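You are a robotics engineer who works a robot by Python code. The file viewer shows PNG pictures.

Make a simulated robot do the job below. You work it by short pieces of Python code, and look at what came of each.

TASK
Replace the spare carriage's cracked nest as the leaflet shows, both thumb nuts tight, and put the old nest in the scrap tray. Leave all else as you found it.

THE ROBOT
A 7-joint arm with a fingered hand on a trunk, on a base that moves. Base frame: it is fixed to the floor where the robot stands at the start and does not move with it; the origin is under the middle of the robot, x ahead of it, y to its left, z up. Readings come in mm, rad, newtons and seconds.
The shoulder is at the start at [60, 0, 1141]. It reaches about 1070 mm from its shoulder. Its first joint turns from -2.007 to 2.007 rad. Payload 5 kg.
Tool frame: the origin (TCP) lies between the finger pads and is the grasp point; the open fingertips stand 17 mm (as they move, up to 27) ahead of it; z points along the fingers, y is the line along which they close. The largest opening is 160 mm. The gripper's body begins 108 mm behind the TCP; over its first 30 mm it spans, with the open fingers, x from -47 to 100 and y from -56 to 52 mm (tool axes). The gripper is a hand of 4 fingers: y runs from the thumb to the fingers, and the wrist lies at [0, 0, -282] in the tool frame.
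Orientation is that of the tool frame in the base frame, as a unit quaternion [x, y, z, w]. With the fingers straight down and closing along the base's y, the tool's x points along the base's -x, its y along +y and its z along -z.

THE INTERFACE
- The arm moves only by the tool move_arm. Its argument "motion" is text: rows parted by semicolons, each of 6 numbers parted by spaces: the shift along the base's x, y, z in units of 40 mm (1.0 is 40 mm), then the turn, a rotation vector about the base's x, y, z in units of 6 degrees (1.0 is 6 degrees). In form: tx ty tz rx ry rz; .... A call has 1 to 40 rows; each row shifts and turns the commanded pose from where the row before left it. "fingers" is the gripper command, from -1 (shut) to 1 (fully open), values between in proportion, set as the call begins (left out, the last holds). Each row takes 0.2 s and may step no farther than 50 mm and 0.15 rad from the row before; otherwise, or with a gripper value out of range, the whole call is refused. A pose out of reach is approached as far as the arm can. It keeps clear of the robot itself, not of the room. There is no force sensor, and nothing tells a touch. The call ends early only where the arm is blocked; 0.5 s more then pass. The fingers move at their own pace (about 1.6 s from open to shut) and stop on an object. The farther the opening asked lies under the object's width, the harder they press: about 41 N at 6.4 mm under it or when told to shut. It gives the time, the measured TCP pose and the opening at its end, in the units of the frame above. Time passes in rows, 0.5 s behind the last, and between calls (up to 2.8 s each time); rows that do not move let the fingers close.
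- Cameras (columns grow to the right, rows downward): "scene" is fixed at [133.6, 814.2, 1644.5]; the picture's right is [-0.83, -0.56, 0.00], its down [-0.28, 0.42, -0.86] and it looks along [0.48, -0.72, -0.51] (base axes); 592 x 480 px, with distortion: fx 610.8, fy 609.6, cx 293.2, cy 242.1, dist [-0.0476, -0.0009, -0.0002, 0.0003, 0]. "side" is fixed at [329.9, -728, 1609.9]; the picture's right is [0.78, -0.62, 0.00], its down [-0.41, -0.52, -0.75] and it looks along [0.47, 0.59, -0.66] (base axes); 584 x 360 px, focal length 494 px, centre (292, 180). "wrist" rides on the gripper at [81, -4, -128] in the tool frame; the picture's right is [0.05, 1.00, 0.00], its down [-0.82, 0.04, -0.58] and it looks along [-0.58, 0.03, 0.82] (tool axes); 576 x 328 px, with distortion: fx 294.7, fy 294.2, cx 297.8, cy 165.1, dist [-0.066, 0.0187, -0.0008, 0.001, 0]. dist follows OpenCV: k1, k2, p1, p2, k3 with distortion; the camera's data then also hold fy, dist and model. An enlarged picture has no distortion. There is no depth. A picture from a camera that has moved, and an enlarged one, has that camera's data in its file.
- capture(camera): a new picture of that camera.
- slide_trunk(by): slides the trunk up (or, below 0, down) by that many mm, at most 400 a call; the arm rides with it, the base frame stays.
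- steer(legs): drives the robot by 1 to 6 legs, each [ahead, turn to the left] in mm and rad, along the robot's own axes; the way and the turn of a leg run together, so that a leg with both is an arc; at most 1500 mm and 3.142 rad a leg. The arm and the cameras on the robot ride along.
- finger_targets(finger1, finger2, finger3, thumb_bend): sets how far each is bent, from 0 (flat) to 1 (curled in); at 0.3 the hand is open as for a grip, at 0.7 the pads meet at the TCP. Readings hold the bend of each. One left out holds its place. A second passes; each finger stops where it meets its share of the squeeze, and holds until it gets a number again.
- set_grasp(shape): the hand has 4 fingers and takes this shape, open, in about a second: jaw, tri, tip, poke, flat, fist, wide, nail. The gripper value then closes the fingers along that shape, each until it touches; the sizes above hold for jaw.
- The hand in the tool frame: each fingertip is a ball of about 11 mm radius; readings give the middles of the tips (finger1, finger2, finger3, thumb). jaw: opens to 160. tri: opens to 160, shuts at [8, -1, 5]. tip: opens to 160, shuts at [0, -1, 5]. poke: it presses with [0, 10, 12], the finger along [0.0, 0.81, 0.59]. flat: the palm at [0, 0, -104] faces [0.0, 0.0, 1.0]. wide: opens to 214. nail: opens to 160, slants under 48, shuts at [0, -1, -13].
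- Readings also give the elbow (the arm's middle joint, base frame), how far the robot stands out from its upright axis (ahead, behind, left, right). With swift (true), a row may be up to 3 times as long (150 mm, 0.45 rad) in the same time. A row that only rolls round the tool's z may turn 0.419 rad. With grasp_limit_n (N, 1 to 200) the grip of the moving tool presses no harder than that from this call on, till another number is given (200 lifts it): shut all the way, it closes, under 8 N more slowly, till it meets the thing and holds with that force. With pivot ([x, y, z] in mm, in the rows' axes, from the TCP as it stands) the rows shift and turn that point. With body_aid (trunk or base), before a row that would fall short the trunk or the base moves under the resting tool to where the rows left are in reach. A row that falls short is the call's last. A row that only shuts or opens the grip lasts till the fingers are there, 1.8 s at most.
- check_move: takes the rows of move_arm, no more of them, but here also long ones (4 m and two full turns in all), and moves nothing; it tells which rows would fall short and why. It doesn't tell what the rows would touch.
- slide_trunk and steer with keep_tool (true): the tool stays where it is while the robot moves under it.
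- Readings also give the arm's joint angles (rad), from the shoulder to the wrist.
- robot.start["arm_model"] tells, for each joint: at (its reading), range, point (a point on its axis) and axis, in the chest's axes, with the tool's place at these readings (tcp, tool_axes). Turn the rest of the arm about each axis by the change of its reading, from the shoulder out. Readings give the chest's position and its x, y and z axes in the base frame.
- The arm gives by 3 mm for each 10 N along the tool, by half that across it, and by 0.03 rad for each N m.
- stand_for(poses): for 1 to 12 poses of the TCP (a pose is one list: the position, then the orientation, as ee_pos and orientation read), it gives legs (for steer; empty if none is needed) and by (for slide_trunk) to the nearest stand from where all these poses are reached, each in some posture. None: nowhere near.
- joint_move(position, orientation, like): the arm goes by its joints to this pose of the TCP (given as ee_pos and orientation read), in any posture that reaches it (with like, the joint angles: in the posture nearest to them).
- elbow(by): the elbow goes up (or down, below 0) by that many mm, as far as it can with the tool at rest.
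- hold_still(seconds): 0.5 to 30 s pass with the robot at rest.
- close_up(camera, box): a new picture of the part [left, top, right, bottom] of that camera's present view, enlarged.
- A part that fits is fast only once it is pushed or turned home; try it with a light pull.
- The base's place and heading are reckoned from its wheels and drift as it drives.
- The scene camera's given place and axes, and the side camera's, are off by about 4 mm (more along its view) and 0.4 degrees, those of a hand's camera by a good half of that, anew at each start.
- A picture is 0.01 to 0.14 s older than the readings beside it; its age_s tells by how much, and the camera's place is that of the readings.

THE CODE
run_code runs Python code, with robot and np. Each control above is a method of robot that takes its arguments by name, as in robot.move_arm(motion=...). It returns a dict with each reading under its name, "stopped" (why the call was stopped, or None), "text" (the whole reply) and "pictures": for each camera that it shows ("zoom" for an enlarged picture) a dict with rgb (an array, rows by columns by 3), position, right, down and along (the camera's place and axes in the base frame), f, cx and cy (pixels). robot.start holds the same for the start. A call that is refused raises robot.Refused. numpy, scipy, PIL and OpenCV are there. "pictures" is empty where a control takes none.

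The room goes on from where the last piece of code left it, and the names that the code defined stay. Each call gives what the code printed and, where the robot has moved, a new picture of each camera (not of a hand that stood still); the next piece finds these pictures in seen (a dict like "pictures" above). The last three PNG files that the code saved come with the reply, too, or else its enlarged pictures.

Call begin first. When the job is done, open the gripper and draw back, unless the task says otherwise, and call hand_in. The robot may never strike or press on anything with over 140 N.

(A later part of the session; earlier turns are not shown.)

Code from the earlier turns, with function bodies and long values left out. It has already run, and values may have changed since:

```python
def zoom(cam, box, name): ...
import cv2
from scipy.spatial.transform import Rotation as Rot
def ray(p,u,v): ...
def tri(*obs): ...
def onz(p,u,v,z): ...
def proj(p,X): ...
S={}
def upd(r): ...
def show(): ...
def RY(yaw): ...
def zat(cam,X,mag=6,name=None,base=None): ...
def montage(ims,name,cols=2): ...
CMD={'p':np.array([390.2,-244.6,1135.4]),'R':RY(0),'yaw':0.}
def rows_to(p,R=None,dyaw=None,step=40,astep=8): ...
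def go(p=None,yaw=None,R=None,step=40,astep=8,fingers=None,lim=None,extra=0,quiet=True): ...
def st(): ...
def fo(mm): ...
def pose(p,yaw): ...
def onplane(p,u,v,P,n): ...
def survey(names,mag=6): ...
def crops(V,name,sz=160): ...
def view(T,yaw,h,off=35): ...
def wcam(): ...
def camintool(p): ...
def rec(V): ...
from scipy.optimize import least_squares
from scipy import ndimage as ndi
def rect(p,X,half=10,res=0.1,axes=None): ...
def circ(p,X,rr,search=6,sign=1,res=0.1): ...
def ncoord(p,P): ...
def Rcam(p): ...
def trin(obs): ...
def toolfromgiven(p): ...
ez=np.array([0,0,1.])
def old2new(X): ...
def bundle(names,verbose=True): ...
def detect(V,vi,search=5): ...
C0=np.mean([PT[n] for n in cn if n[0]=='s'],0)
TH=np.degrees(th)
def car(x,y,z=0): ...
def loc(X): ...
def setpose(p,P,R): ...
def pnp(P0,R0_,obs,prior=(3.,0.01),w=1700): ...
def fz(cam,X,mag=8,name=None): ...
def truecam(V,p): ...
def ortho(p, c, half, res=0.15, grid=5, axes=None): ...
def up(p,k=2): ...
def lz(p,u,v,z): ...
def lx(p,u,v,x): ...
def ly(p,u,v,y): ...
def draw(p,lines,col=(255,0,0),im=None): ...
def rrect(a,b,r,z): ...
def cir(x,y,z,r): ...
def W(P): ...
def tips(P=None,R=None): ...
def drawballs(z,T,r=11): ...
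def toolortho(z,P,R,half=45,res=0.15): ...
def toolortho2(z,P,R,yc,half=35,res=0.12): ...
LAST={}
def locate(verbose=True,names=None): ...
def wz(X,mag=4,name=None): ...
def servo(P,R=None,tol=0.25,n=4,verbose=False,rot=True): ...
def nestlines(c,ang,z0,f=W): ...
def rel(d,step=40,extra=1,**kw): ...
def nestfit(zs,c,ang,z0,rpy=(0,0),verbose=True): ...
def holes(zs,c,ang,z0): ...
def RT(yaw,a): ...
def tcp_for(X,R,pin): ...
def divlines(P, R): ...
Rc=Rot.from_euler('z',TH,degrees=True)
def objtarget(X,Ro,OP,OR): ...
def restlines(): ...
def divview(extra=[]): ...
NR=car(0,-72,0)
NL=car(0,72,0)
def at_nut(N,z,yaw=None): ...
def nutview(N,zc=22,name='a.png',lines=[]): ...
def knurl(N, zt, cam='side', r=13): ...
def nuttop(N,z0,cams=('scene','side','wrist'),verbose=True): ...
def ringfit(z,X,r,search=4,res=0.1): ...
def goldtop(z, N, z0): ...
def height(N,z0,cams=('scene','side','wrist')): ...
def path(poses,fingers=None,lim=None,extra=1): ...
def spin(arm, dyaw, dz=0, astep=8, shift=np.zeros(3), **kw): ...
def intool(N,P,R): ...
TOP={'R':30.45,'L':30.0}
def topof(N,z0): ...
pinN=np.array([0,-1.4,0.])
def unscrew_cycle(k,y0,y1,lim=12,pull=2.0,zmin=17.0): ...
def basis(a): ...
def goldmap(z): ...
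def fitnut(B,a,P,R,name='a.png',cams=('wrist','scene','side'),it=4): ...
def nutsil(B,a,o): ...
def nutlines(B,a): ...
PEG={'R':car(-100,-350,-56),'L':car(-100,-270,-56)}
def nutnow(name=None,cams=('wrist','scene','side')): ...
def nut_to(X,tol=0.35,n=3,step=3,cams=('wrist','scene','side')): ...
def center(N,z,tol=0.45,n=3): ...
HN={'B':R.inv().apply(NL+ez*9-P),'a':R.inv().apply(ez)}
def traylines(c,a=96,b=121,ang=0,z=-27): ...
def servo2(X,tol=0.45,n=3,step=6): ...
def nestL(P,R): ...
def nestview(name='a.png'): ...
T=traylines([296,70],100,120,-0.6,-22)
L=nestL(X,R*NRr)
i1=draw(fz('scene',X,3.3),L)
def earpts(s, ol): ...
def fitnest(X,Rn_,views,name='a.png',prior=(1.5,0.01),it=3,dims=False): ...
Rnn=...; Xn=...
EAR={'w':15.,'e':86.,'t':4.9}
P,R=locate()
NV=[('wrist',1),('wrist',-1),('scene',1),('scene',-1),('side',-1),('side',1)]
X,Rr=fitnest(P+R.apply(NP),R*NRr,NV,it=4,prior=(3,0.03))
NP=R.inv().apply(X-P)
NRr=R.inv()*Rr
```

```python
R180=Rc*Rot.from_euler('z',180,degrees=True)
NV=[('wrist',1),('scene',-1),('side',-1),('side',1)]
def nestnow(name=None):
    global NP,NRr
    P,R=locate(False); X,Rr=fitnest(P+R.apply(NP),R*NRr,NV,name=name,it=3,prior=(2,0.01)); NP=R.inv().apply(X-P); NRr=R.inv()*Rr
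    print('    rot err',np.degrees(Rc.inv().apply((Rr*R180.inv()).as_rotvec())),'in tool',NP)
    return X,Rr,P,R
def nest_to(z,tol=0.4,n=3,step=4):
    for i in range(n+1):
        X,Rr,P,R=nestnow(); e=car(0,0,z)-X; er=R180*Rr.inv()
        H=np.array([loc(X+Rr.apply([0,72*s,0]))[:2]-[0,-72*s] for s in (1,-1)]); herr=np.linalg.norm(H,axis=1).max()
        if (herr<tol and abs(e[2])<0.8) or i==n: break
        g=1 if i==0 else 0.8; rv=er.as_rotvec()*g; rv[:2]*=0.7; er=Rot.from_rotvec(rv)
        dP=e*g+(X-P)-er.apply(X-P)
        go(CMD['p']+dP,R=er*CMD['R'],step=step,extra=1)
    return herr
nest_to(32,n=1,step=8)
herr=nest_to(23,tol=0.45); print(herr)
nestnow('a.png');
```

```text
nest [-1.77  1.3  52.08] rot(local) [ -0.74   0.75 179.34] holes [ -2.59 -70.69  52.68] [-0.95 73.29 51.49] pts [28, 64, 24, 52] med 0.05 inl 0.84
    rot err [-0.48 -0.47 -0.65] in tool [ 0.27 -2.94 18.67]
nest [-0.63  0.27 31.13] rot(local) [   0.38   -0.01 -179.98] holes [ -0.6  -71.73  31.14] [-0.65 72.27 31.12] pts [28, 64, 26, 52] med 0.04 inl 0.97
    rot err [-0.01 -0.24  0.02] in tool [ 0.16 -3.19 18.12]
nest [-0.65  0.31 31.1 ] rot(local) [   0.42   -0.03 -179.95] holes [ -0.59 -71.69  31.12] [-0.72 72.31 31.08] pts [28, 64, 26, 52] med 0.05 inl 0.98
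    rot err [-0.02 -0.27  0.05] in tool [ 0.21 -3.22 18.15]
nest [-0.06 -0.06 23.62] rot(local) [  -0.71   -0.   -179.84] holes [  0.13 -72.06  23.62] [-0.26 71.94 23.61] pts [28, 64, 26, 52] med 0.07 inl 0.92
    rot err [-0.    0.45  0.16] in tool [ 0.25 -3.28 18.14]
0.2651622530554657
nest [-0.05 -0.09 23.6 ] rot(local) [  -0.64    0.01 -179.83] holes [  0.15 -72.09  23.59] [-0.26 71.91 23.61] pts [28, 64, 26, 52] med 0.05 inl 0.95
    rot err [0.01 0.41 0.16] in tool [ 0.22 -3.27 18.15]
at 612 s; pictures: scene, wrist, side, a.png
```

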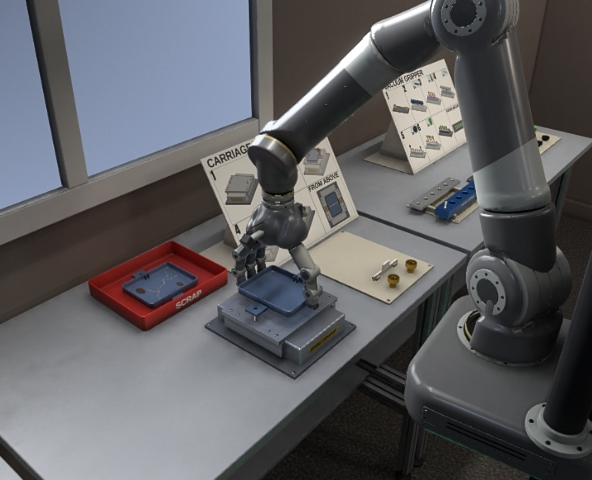

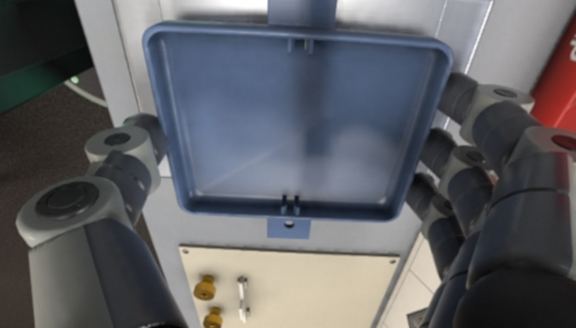

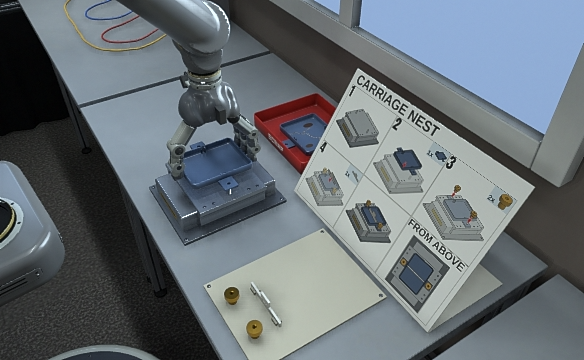

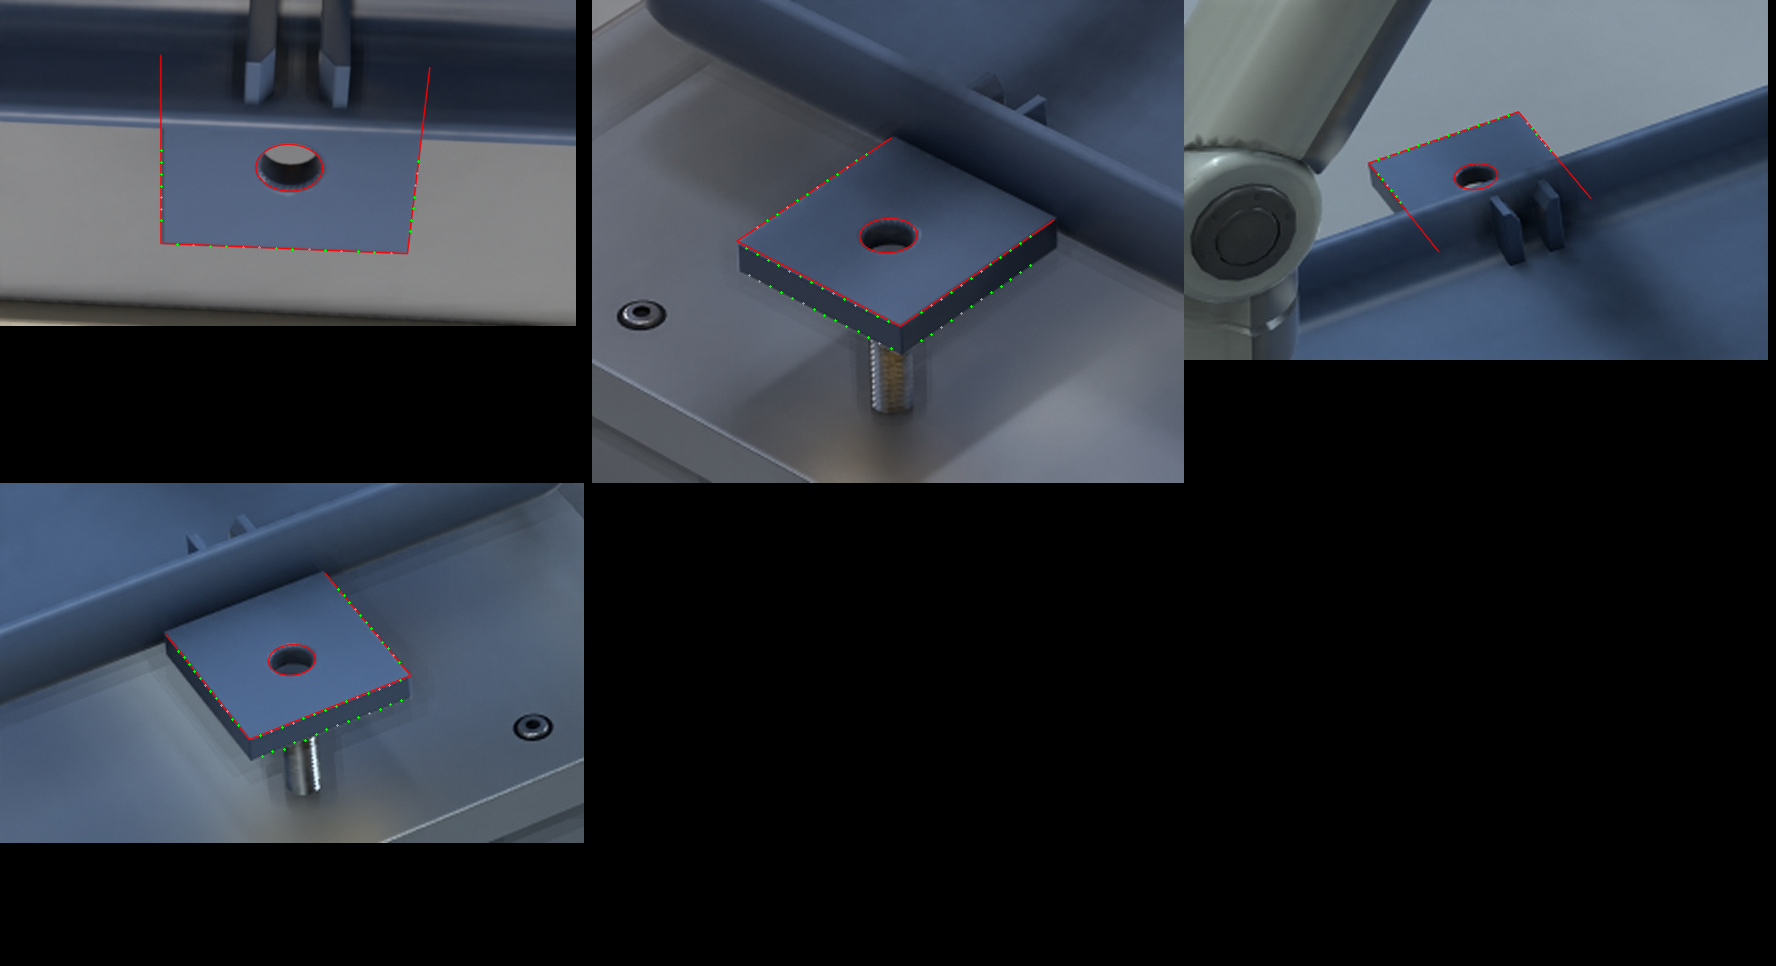

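```python
rel([0,0,-8],step=1.5); X,Rr,P,R=nestnow()
l=loc(X)
if l[2]<17:
    rel([-l[0]*0.7,-l[1]*0.7,-8],step=1.5); X,Rr,P,R=nestnow(); l=loc(X)
    rel([-l[0]*0.7,-l[1]*0.7,-(l[2]-2)],step=1.5); X,Rr,P,R=nestnow('a.png')
```

```text
nest [ 0.21 -0.69 15.46] rot(local) [  -0.72   -0.07 -179.89] holes [  0.35 -72.69  15.51] [ 0.08 71.31 15.41] pts [28, 62, 26, 52] med 0.08 inl 0.98
    rot err [-0.04  0.46  0.11] in tool [ 0.36 -3.33 18.18]
nest [ 0.53 -0.63  8.31] rot(local) [  -0.52   -0.12 -179.93] holes [  0.62 -72.63   8.41] [ 0.44 71.37  8.21] pts [28, 63, 26, 52] med 0.12 inl 0.98
    rot err [-0.08  0.33  0.07] in tool [ 0.35 -3.24 18.26]
nest [ 0.31 -0.06  0.94] rot(local) [  -0.51   -0.12 -179.97] holes [  0.35 -72.06   1.03] [ 0.27 71.94  0.84] pts [28, 64, 26, 52] med 0.08 inl 0.66
    rot err [-0.08  0.33  0.03] in tool [ 0.11 -2.38 18.3 ]
at 616 s; pictures: scene, wrist, side, a.png
```

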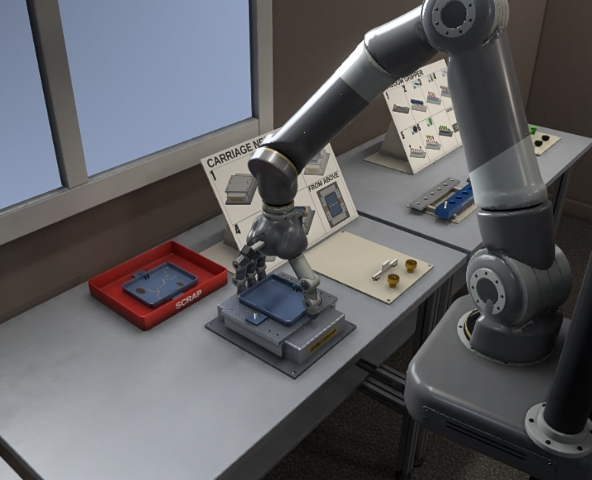

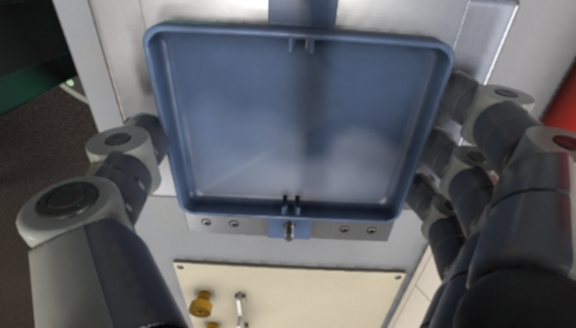

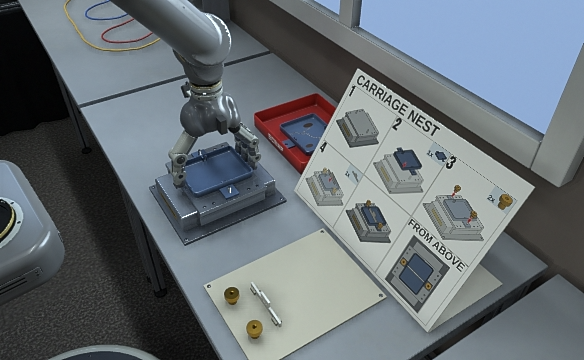

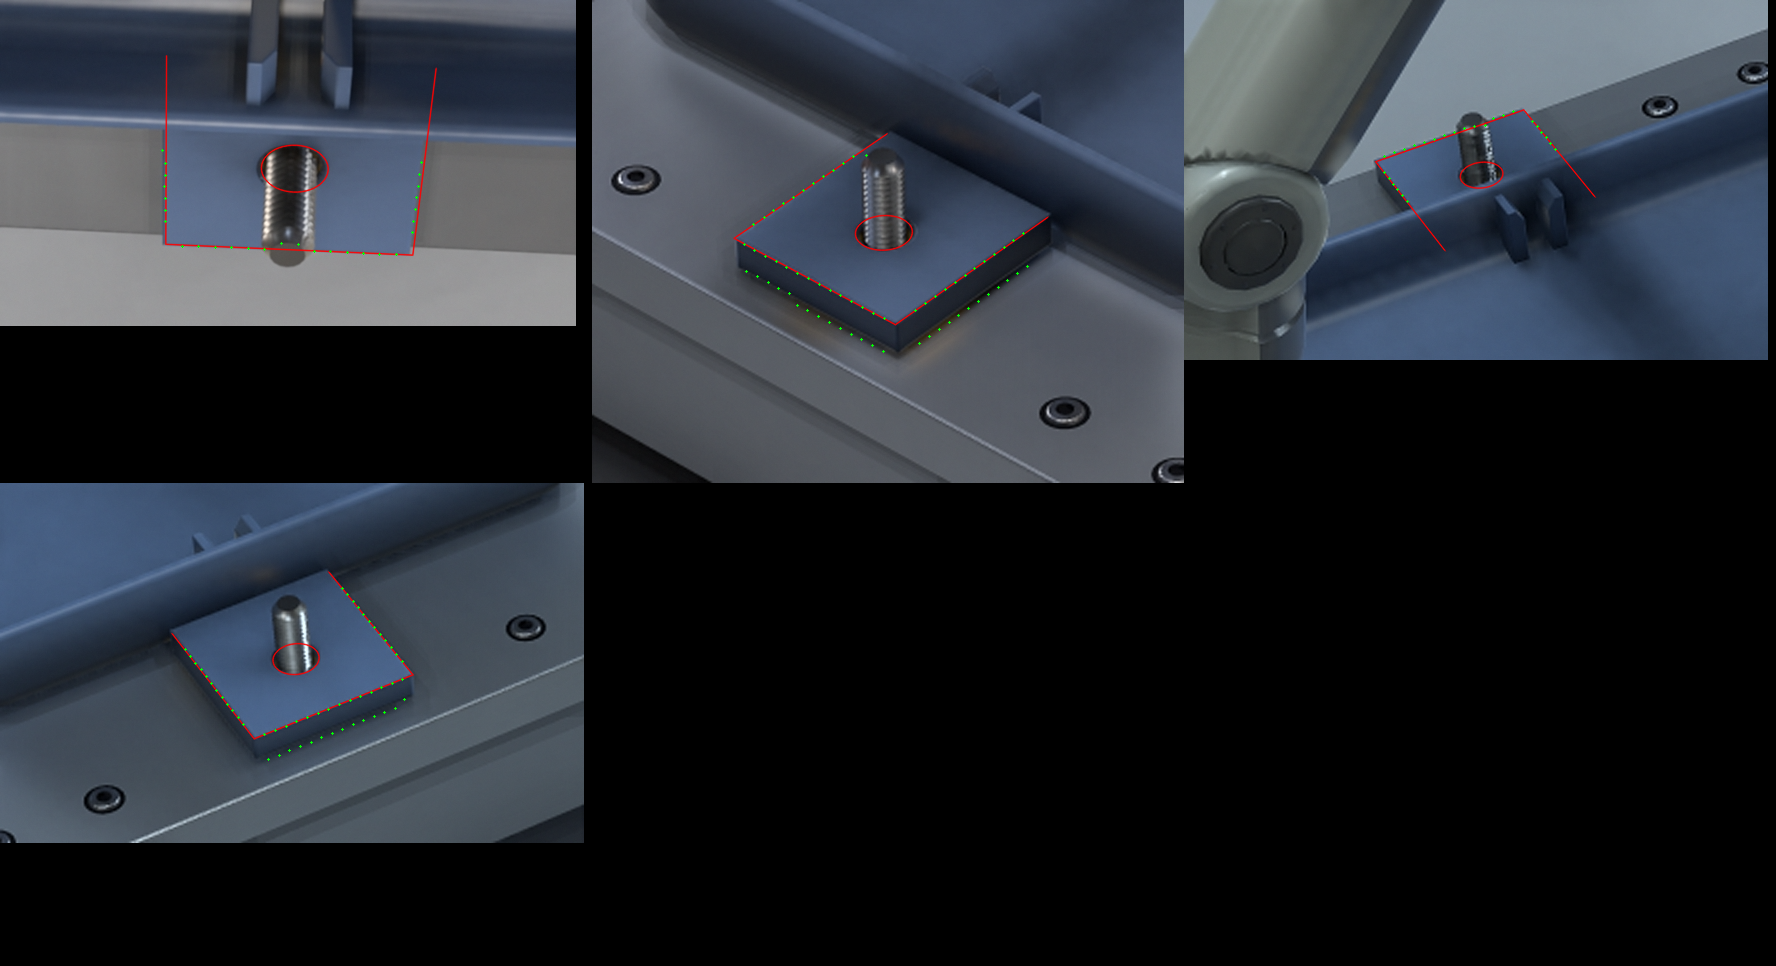

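```python
rel([0,0,-1.2],step=1.0,extra=2)
go(fingers=fo(158),extra=6); show()
rel([0,0,15],step=4); rel([0,0,55],step=15); P,R=locate()
XN,RN=fitnest(car(0,0,0),R180,[('wrist',1),('scene',1),('scene',-1),('side',-1),('side',1)],it=3,prior=(1.5,0.01))
```

```text
t 619.5 pos [701.4  -0.3 941.4] q [0.739, 0.674, -0.003, -0.006] open 158.1 tips [[30.1, 89.8, 7.1], [-0.1, 90.0, 6.8], [-30.4, 90.1, 5.7], [0.5, -91.8, 3.9]] bend [0.3, 0.3, 0.3, 0.31] J [0.473, 0.346, 0.513, 2.136, -0.466, 0.846, 0.08]
true [ 1.25 -0.02 88.52] vs cmd [-0.82  0.76  0.24] rot vs cmd [-0.13 -0.1   0.79] vs read [ 0.53  0.17 -0.42] ['sR0', 'sR1', 'sR2', 'sR3'] rms 0.08
nest [ 0.35  0.01 -0.09] rot(local) [   0.22    0.02 -179.93] holes [  0.44 -71.99  -0.11] [ 0.26 72.01 -0.08] pts [32, 29, 64, 26, 52] med 0.04 inl 0.98
at 622 s; pictures: scene, wrist, side, a.png
```

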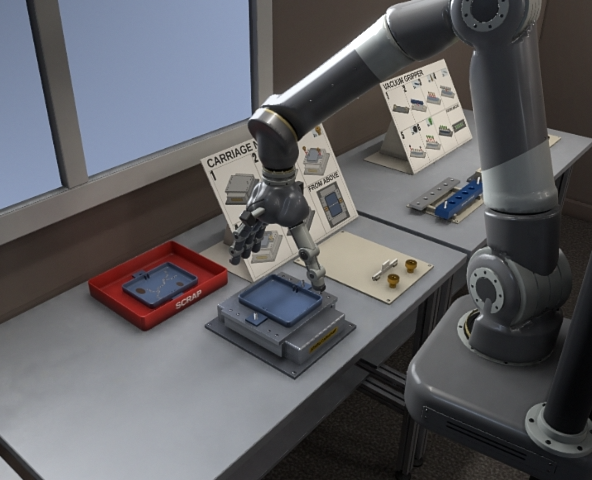

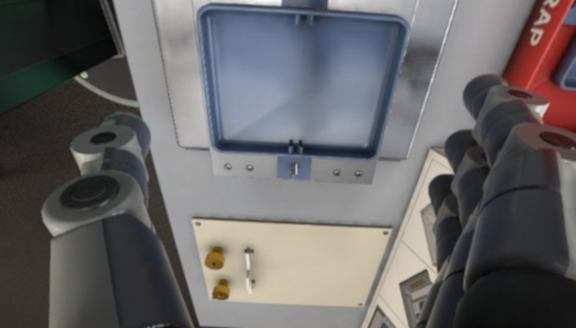

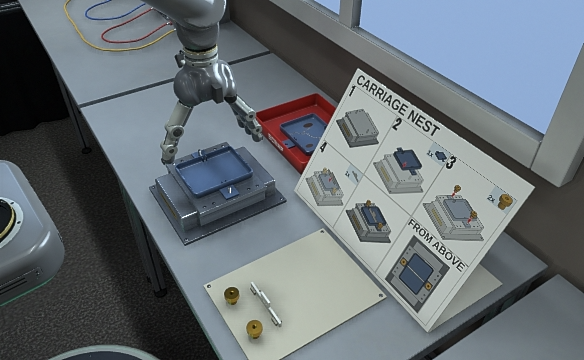

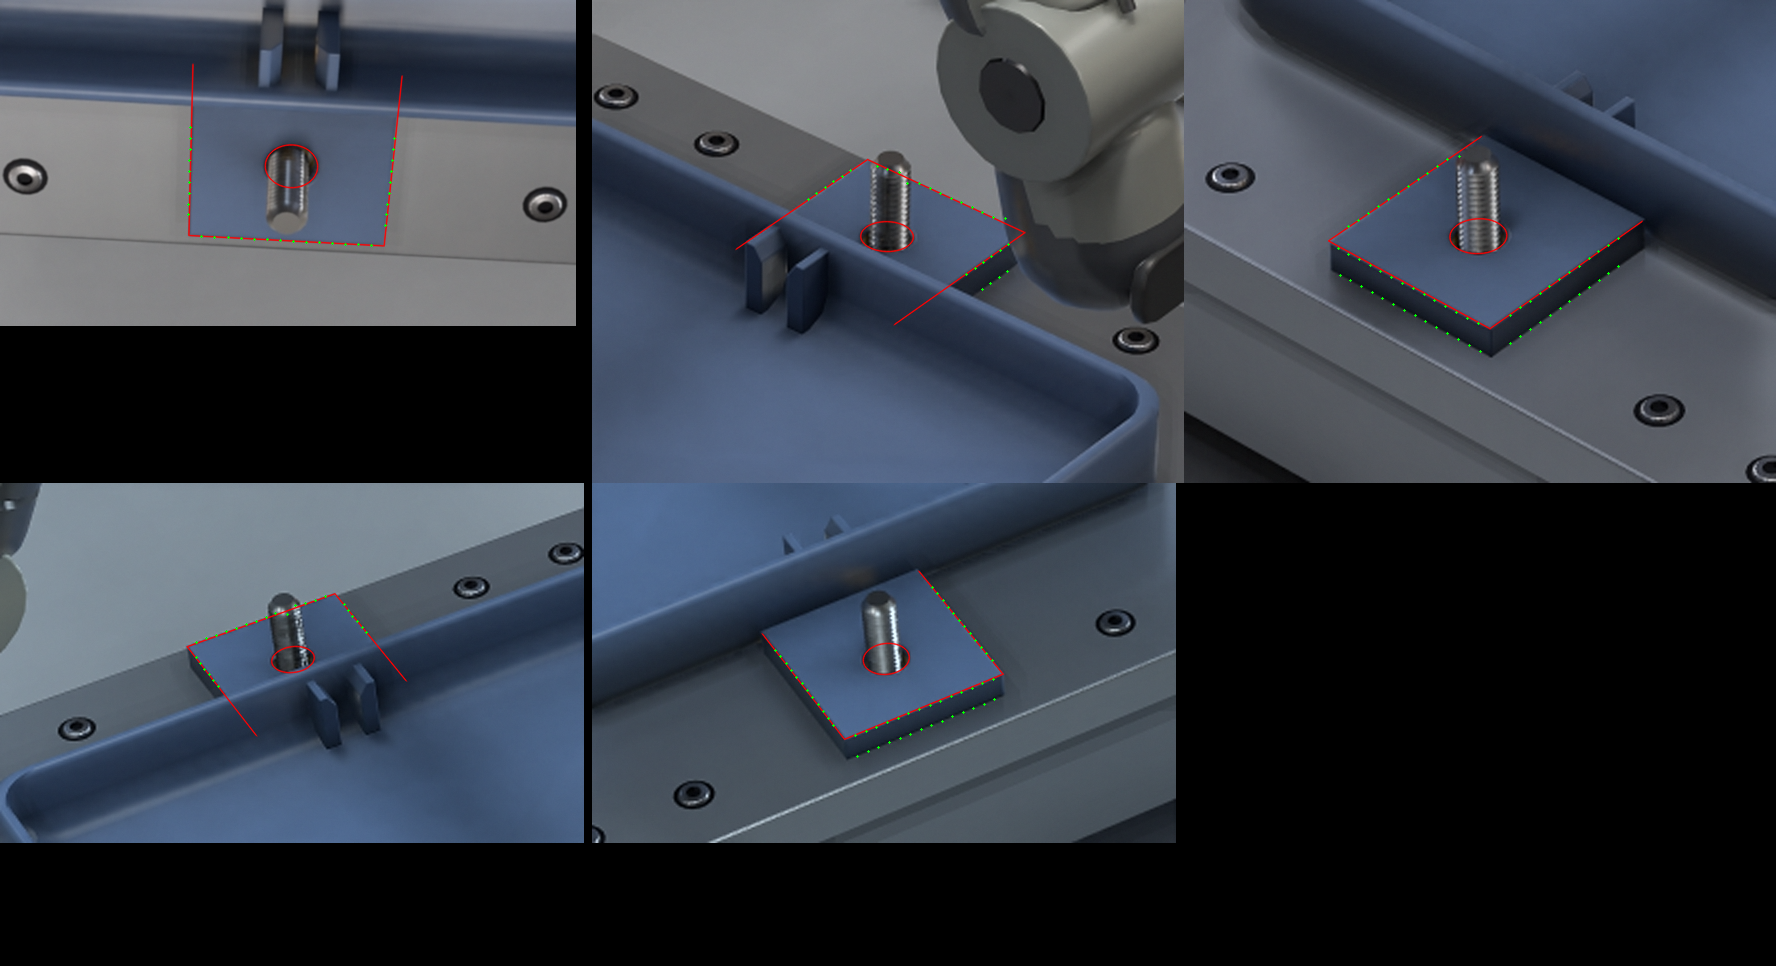

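```python
go(car(-30,-120,90),yaw=-186,step=25)
upd(robot.set_grasp(shape='nail'))
go(car(-101.4,-270,30),yaw=-276,step=20,fingers=fo(38),lim=12,extra=3,quiet=False); show()
def picknut(k):
    Pb=PEG[k]
    P,R=locate(False); CMD['p']=P.copy()
    go(at_nut(Pb,45),R=RY(CMD['yaw'])*R.inv()*CMD['R'],step=10,extra=1)
    P,R=locate(False); B,a=fitnut(Pb,ez,P,R,name=None,cams=('wrist','side','scene'))
    N=B+a*20; N[2]=Pb[2]
    center(N,22,n=1)
    P,R,e=center(N,8.6,n=3); print('err',e)
    go(fingers=-1,lim=12,extra=6); show(); P,R=locate(False)
    HN['B']=R.inv().apply(B-P);HN['a']=R.inv().apply(a)
    B,a=nutnow()
    rel([0,0,5],step=1.2); B,a=nutnow()
    rel([0,0,12],step=2); B,a=nutnow('a.png')
picknut('L')
```

```text
t 628.9 pos [ 567.5 -256.6  952. ] err [-0.24  0.46 -0.05] yaw -276.0 aerr [ 0.02 -0.18  0.69] open 38.1 J [0.686, 0.197, -0.035, 2.26, -0.185, 0.778, 2.311] roll [0.698, -5.934] chest [205.9, 0.1, 1141.2]
t 628.9 pos [ 567.5 -256.6  952. ] q [-0.673, 0.739, -0.007, 0.003] open 38.1 tips [[29.3, 123.4, -13.7], [-0.4, 28.9, -11.9], [-29.5, 124.6, -14.8], [-0.2, -33.2, -14.5]] bend [0.02, 0.65, 0.01, 0.5] J [0.686, 0.197, -0.035, 2.26, -0.185, 0.778, 2.311]
nut bottom [-100.43 -270.74  -56.05] tilt deg [0.04 0.53] pts [44, 50, 62] rms 0.23 | in tool [ 1.54 -1.67 44.98] [-0.8   0.33]
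err [ 0.08 -0.27  0.12]
t 636.2 pos [ 566.6 -256.3  873.4] q [-0.67, 0.742, 0.0, -0.001] open 19.1 tips [[30.1, 96.6, 3.5], [0.6, 18.8, -11.4], [-30.7, 94.7, 4.3], [-0.4, -23.4, -13.6]] bend [0.25, 0.71, 0.27, 0.54] J [0.672, 0.38, -0.047, 2.281, -0.11, 0.557, 2.368]
nut bottom [ -99.58 -270.34  -55.65] tilt deg [-1.58 -0.47] pts [32, 43, 34] rms 0.19 | in tool [-0.01 -2.35  7.74] [0.65 1.68]
nut bottom [ -99.55 -270.46  -50.46] tilt deg [-1.82 -0.19] pts [32, 44, 33] rms 0.19 | in tool [-0.03 -2.32  8.14] [0.3  1.91]
nut bottom [ -99.39 -269.65  -38.56] tilt deg [-1.68 -0.52] pts [32, 44, 34] rms 0.18 | in tool [ 0.27 -2.28  7.53] [0.65 1.73]
at 639 s; pictures: scene, wrist, side, a.png
```

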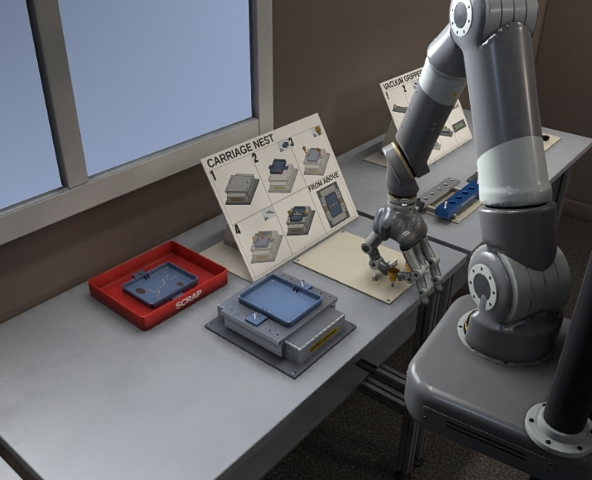

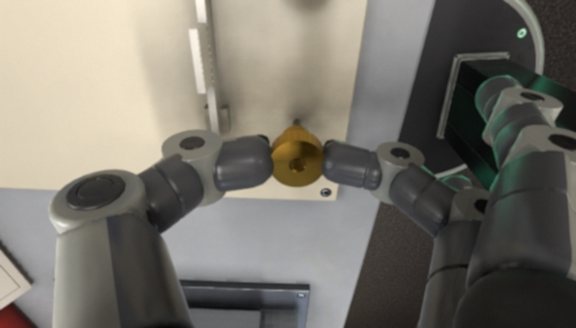

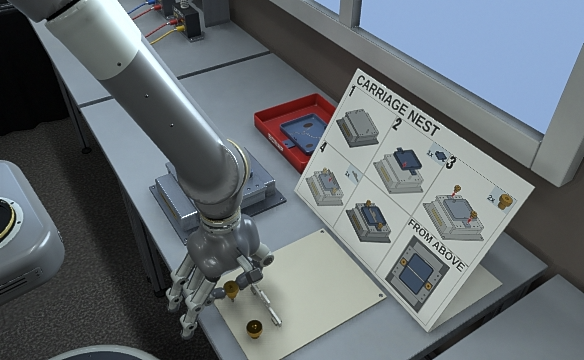

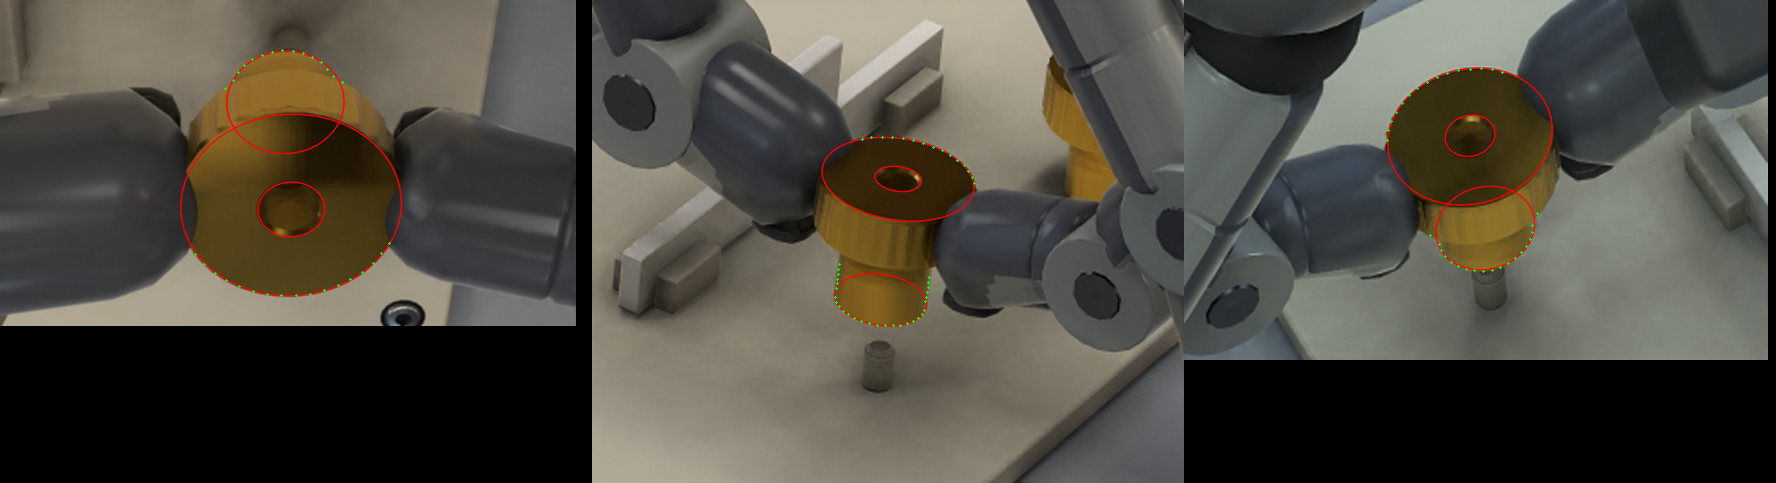

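```python
rel([0,0,100],step=15); P,R=locate(False); CMD['p']=P.copy()
go(car(-60,-200,75),yaw=-200,step=20)
go(car(0,0,75),yaw=-96,step=20)
go(car(0,72,70),yaw=80,step=20,extra=1,quiet=False)
def upright(g=0.8):
    B,a=nutnow(); P,R=LAST['P'],LAST['R']
    rv=np.cross(a,ez)*g; er=Rot.from_rotvec(rv)
    go(CMD['p']+(B-P)-er.apply(B-P),R=er*CMD['R'],extra=1)
B,a,e=nut_to(NL+ez*34,n=1,step=8)
upright()
B,a,e=nut_to(NL+ez*22,tol=0.35)
B,a=nutnow('a.png')
```

```text
t 651.1 pos [704.6  73.9 992.8] err [0.7  1.25 0.75] yaw 80.0 aerr [0.24 0.03 0.85] open 19.0 J [0.768, 0.417, 1.075, 2.075, -0.759, 1.07, -2.676] roll [6.109, -0.524] chest [205.9, 0.5, 1140.8]
nut bottom [ 2.22 71.97 63.57] tilt deg [ 0.19 -0.02] pts [21, 26, 39] rms 0.24 | in tool [ 0.66 -2.02  7.71] [ 0.07 -0.28]
nut bottom [-0.29 71.35 33.7 ] tilt deg [-0.59 -0.46] pts [21, 25, 36] rms 0.18 | in tool [ 0.35 -2.22  7.5 ] [0.57 0.52]
nut bottom [-0.37 71.44 33.63] tilt deg [-0.67 -0.65] pts [21, 25, 37] rms 0.16 | in tool [ 0.26 -2.13  7.57] [0.76 0.59]
nut bottom [-0.27 71.48 33.57] tilt deg [-0.13  0.11] pts [21, 26, 35] rms 0.15 | in tool [ 0.24 -2.26  7.83] [0.4 0.5]
nut bottom [ 0.2  73.03 21.42] tilt deg [-0.07  0.61] pts [23, 25, 30] rms 0.19 | in tool [ 0.36 -2.27  7.95] [-0.2   0.42]
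nut bottom [-0.14 71.77 21.54] tilt deg [0.36 1.22] pts [22, 27, 30] rms 0.18 | in tool [ 0.2  -2.06  8.36] [-0.88 -0.02]
nut bottom [-0.15 71.76 21.52] tilt deg [0.42 1.31] pts [22, 27, 30] rms 0.17 | in tool [ 0.21 -2.05  8.39] [-0.97 -0.08]
at 655 s; pictures: scene, wrist, side, a.png
```

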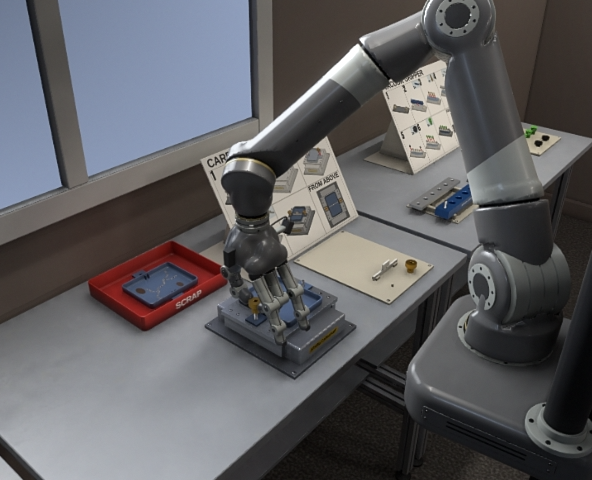

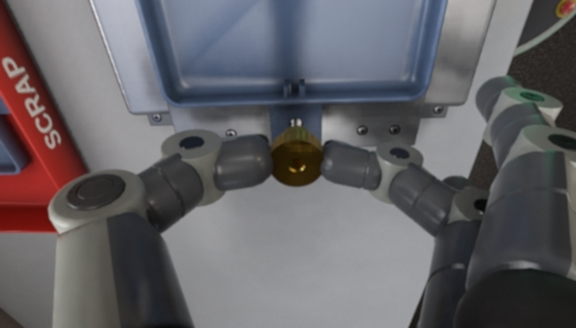

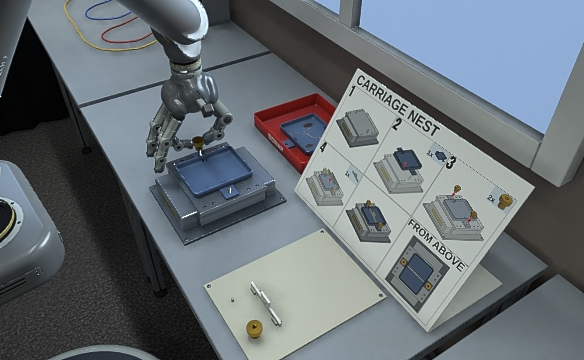

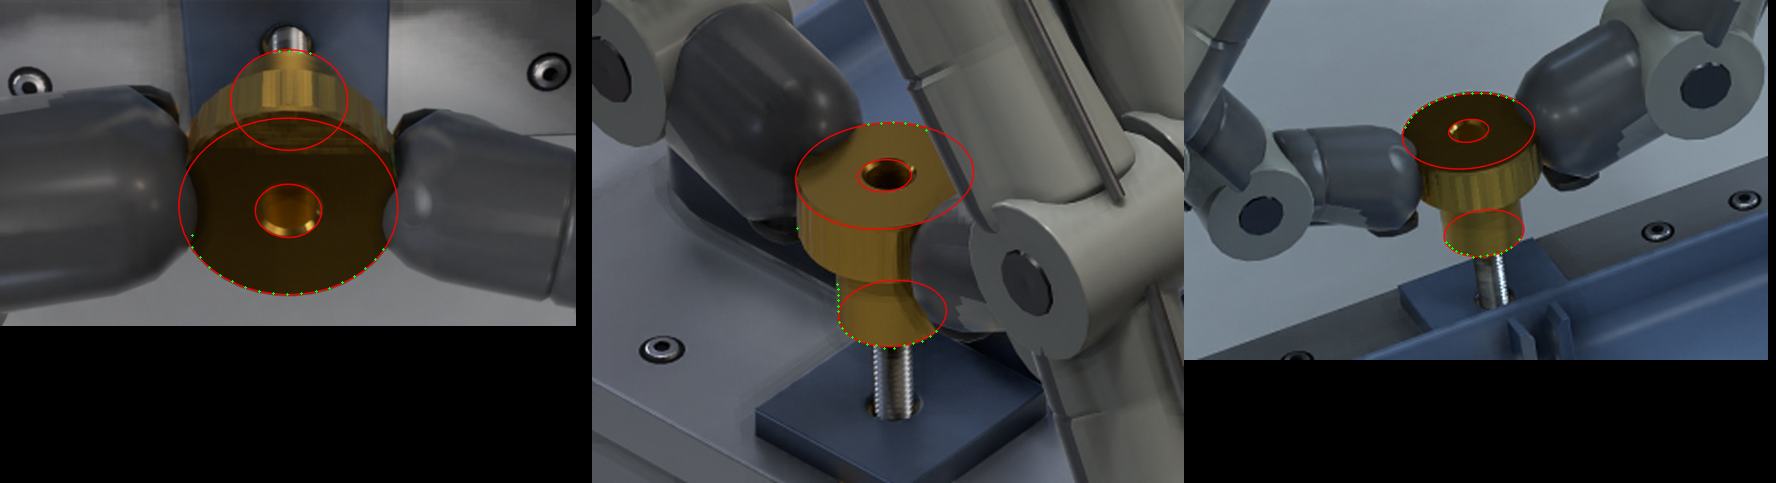

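```python
def slide_on(N,steps=(-4,-4,-3,-1.8)):
    B,a=nutnow()
    for dz in steps:
        hd=B+a*20; e=N-hd; e[2]=0; z0=B[2]
        go(CMD['p']+np.clip(e*0.6,-0.6,0.6)+ez*dz,step=1.0,extra=1); B,a=nutnow()
        if z0-B[2]<0.4*abs(dz): print('held up'); break
    return B,a
B,a=slide_on(NL); nutnow('a.png'); print(loc(LAST['P']))
```

```text
nut bottom [-0.19 71.78 21.53] tilt deg [0.49 1.17] pts [22, 27, 29] rms 0.17 | in tool [ 0.19 -2.01  8.38] [-0.84 -0.16]
nut bottom [ 0.5  71.53 17.99] tilt deg [-0.11  0.36] pts [24, 25, 31] rms 0.20 | in tool [ 0.35 -2.21  7.94] [0.02 0.43]
nut bottom [-0.58 71.9  14.46] tilt deg [-0.18  0.23] pts [23, 24, 30] rms 0.15 | in tool [ 0.32 -2.21  7.9 ] [0.22 0.5 ]
nut bottom [-0.53 71.9  11.45] tilt deg [-1.62 -2.85] pts [23, 24, 31] rms 0.24 | in tool [ 0.25 -2.6   6.58] [3.39 1.69]
nut bottom [ 0.04 71.79  8.81] tilt deg [-0.35  0.81] pts [24, 24, 33] rms 0.15 | in tool [ 0.61 -2.2   7.88] [-0.4   0.73]
nut bottom [-0.08 71.83  8.79] tilt deg [-0.05  0.65] pts [23, 24, 33] rms 0.15 | in tool [ 0.58 -2.08  7.89] [-0.26  0.41]
[-2.06 72.62 16.69]
at 659 s; pictures: scene, wrist, side, a.png
```

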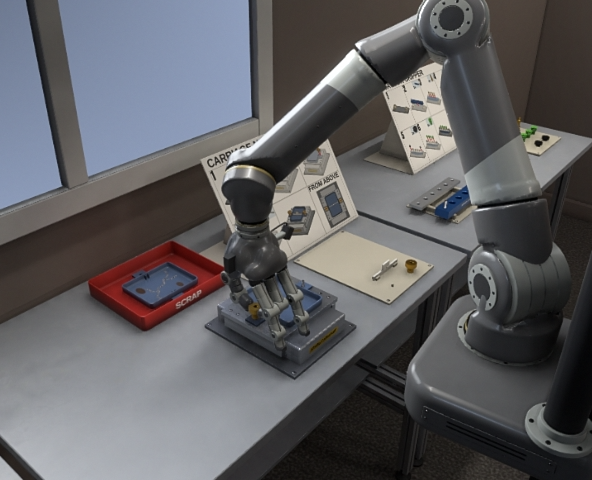

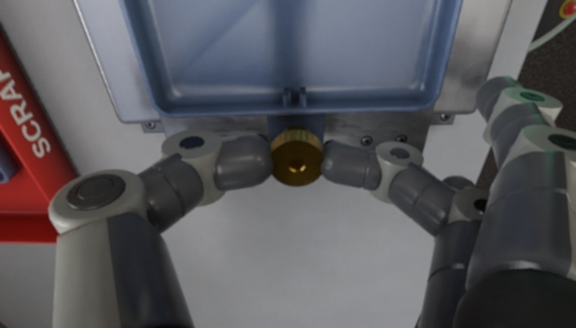

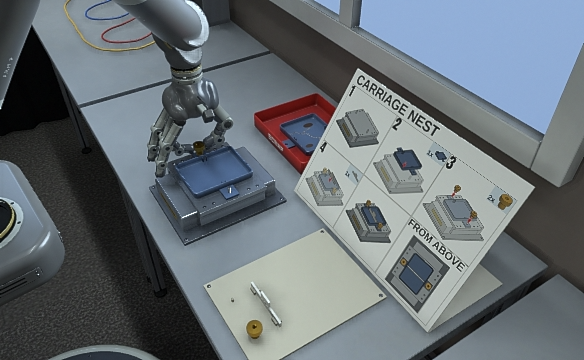

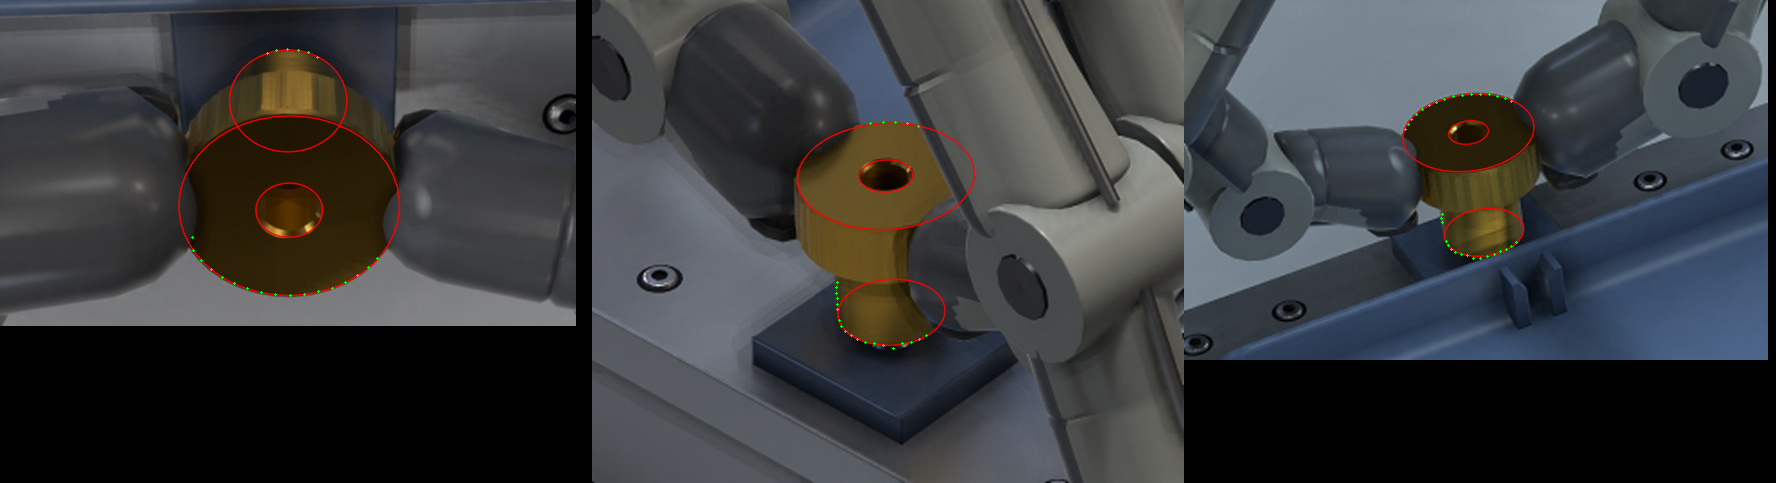

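```python
go(fingers=fo(38),extra=5); show()
TOP['L'],hh=topof(NL,34); print(TOP['L'],hh)
def checkopen():
    if S['fingertips'][1][1]<25 or S['fingertips'][3][1]>-28: raise RuntimeError('not open %s'%S['fingertips'])
def screw_cycle(k,y0,y1,z,lim=12,press=0.0,pull=False,astep=8):
    N=NR if k=='R' else NL
    checkopen(); P,R=locate(False)
    if abs(y0-CMD['yaw'])>1:
        if P[2]-C0[2]<23.5: go(CMD['p']+ez*(24.5-(P[2]-C0[2])),step=4,extra=0)
        spin(CMD['R'].apply(-pinN),y0-CMD['yaw'],astep=12)
    P,R,e=center(N,z)
    go(fingers=-1,lim=lim,extra=5); P,R=locate(False); t0=intool(N,P,R); o0=S['opening']; z0=P[2]-C0[2]
    nail=z0-S['fingertips'][3][2]-12.2
    dz=(y1-y0)/360-press
    if nail+dz<16.9: dz=16.9-nail
    spin(P-N,y1-y0,dz=dz,astep=astep); P,R=locate(False); t1=intool(N,P,R); zt=P[2]-C0[2]
    if np.linalg.norm(t1-t0)>3 or np.degrees((R*CMD['R'].inv()).magnitude())>2: raise RuntimeError('drift %s %s'%(t0,t1))
    h2=None
    if pull:
        go(CMD['p']+ez*2.5,extra=1); h2,_=topof(N,TOP[k]); go(CMD['p']-ez*1.2,extra=1)
    go(fingers=fo(38),extra=4); checkopen()
    h1,hh=topof(N,TOP[k]-0.5)
    print('%s nut in tool %s -> %s open %.1f z %.1f -> %.1f nail %.1f top %.2f -> %.2f pulled %s'%(k,t0,t1,o0,z0,zt,nail,TOP[k],h1,h2))
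    d=TOP[k]-h1; TOP[k]=h1; return d
P,R=locate(False); go(R=RY(CMD['yaw'])*R.inv()*CMD['R'],extra=1)
screw_cycle('L',80,-96,19.0,press=0.7,pull=True)
locate(); nutview(NL,24)
```

```text
t 661.8 pos [702.1  73.9 939. ] q [-0.641, 0.767, 0.0, -0.003] open 37.3 tips [[29.8, 124.5, -15.2], [0.0, 29.1, -10.7], [-30.0, 123.6, -14.8], [-0.1, -32.0, -13.8]] bend [0.01, 0.65, 0.02, 0.5] J [0.667, 0.511, 0.969, 2.114, -0.845, 0.958, -2.538]
33.975 {'scene': (34.05, 19), 'side': (33.7, 19)}
L nut in tool [ 0.28 -1.36] -> [-0.18 -1.58] open 19.9 z 18.8 -> 17.2 nail 20.5 top 33.98 -> 33.48 pulled 33.505
true [ 1.99 72.34 17.57] vs cmd [ 0.1   0.71 -1.79] rot vs cmd [-0.13  0.14  0.7 ] vs read [-0.6  -0.47  0.11] ['sL0', 'sL1', 'sL2', 'sL3'] rms 0.04
at 674 s; pictures: scene, wrist, side, a.png
```

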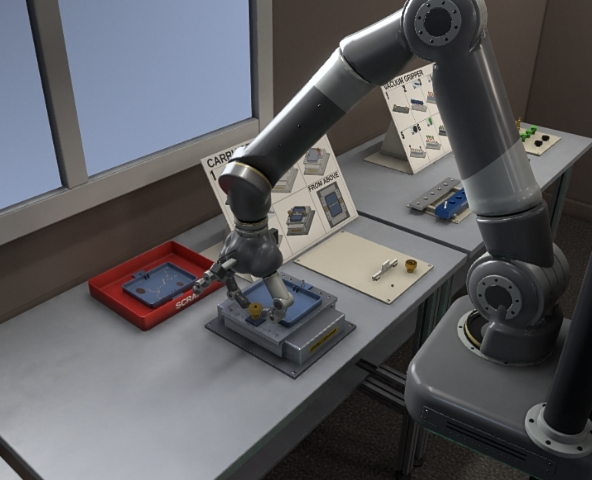

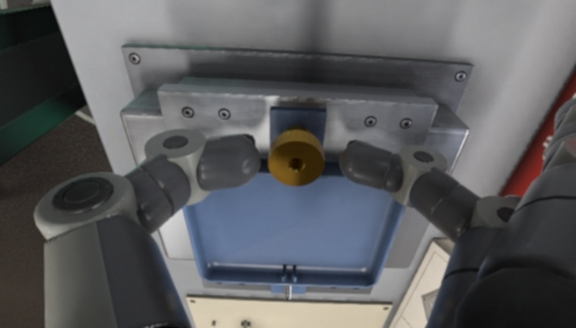

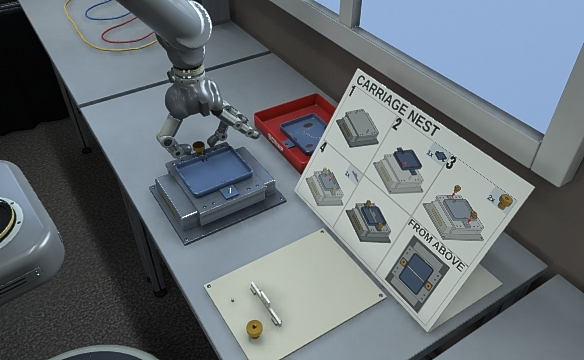

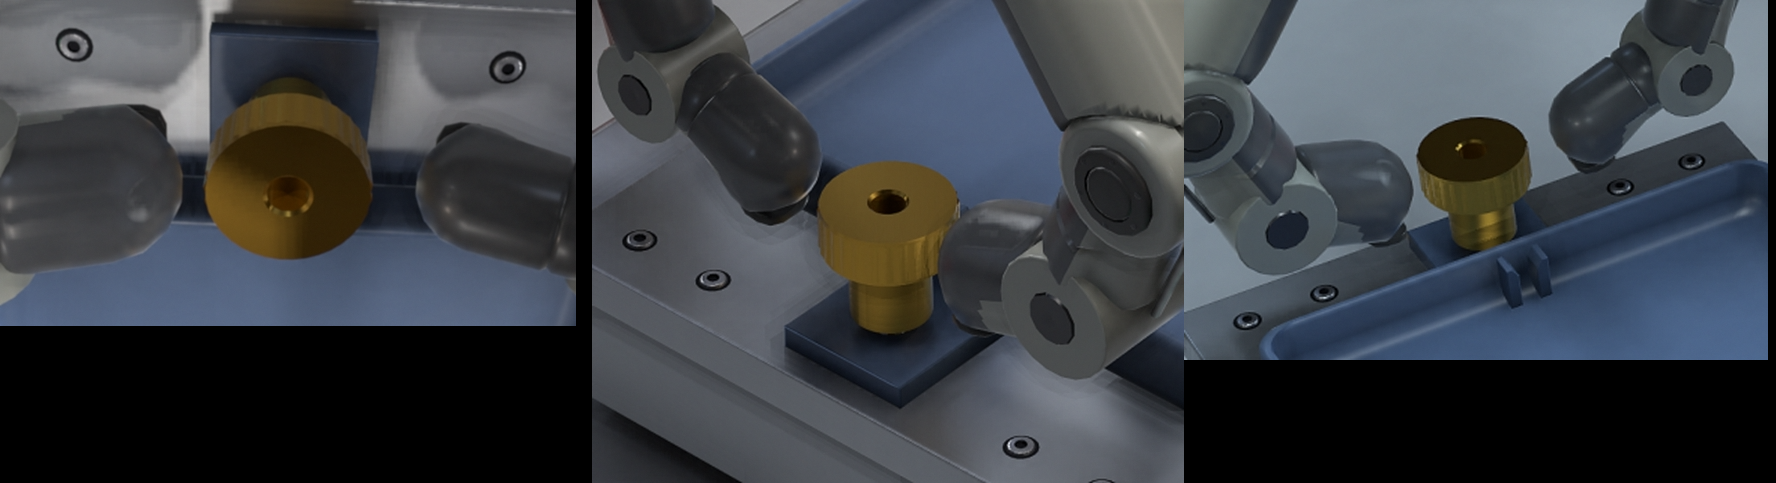

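```python
for i in range(7):
    if TOP['L']<30.75: break
    d=screw_cycle('L',80,-96,17.6 if TOP['L']>32 else 17.0)
    if d<0.3: print('slow'); break
st(); locate(); nutview(NL,22)
```

```text
L nut in tool [-0.08 -1.34] -> [-0.4  -1.71] open 20.4 z 17.8 -> 17.1 nail 20.5 top 33.48 -> 32.98 pulled None
L nut in tool [-0.11 -1.55] -> [-0.53 -1.65] open 20.3 z 17.3 -> 17.7 nail 18.9 top 32.98 -> 32.48 pulled None
L nut in tool [-0.59 -1.64] -> [-1.05 -2.29] open 20.0 z 17.3 -> 16.8 nail 18.3 top 32.48 -> 32.01 pulled None
L nut in tool [ 0.09 -1.78] -> [-0.31 -1.62] open 21.1 z 17.0 -> 17.2 nail 18.5 top 32.01 -> 31.48 pulled None
L nut in tool [ 0.23 -1.78] -> [-0.42 -2.01] open 20.0 z 17.3 -> 17.2 nail 19.6 top 31.48 -> 31.02 pulled None
L nut in tool [ 0.78 -1.79] -> [ 0.25 -1.97] open 19.7 z 16.2 -> 16.7 nail 17.9 top 31.02 -> 30.55 pulled None
t 762.7 pos [707.4  72.5 939.6] err [1.16 1.15 1.04] yaw -96.0 aerr [-0.05 -0.08  0.28] open 37.2 J [0.063, 0.332, 0.236, 2.115, -0.33, 0.817, 0.152] roll [4.887, -3.665] chest [203.5, 0.2, 1142.4]
true [ 1.96 71.75 17.5 ] vs cmd [-0.51  0.8   0.99] rot vs cmd [ 0.01 -0.12  0.22] vs read [-0.8  -0.09  0.04] ['sL0', 'sL1', 'sL2', 'sL3'] rms 0.13
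at 763 s; pictures: scene, wrist, side, a.png
```

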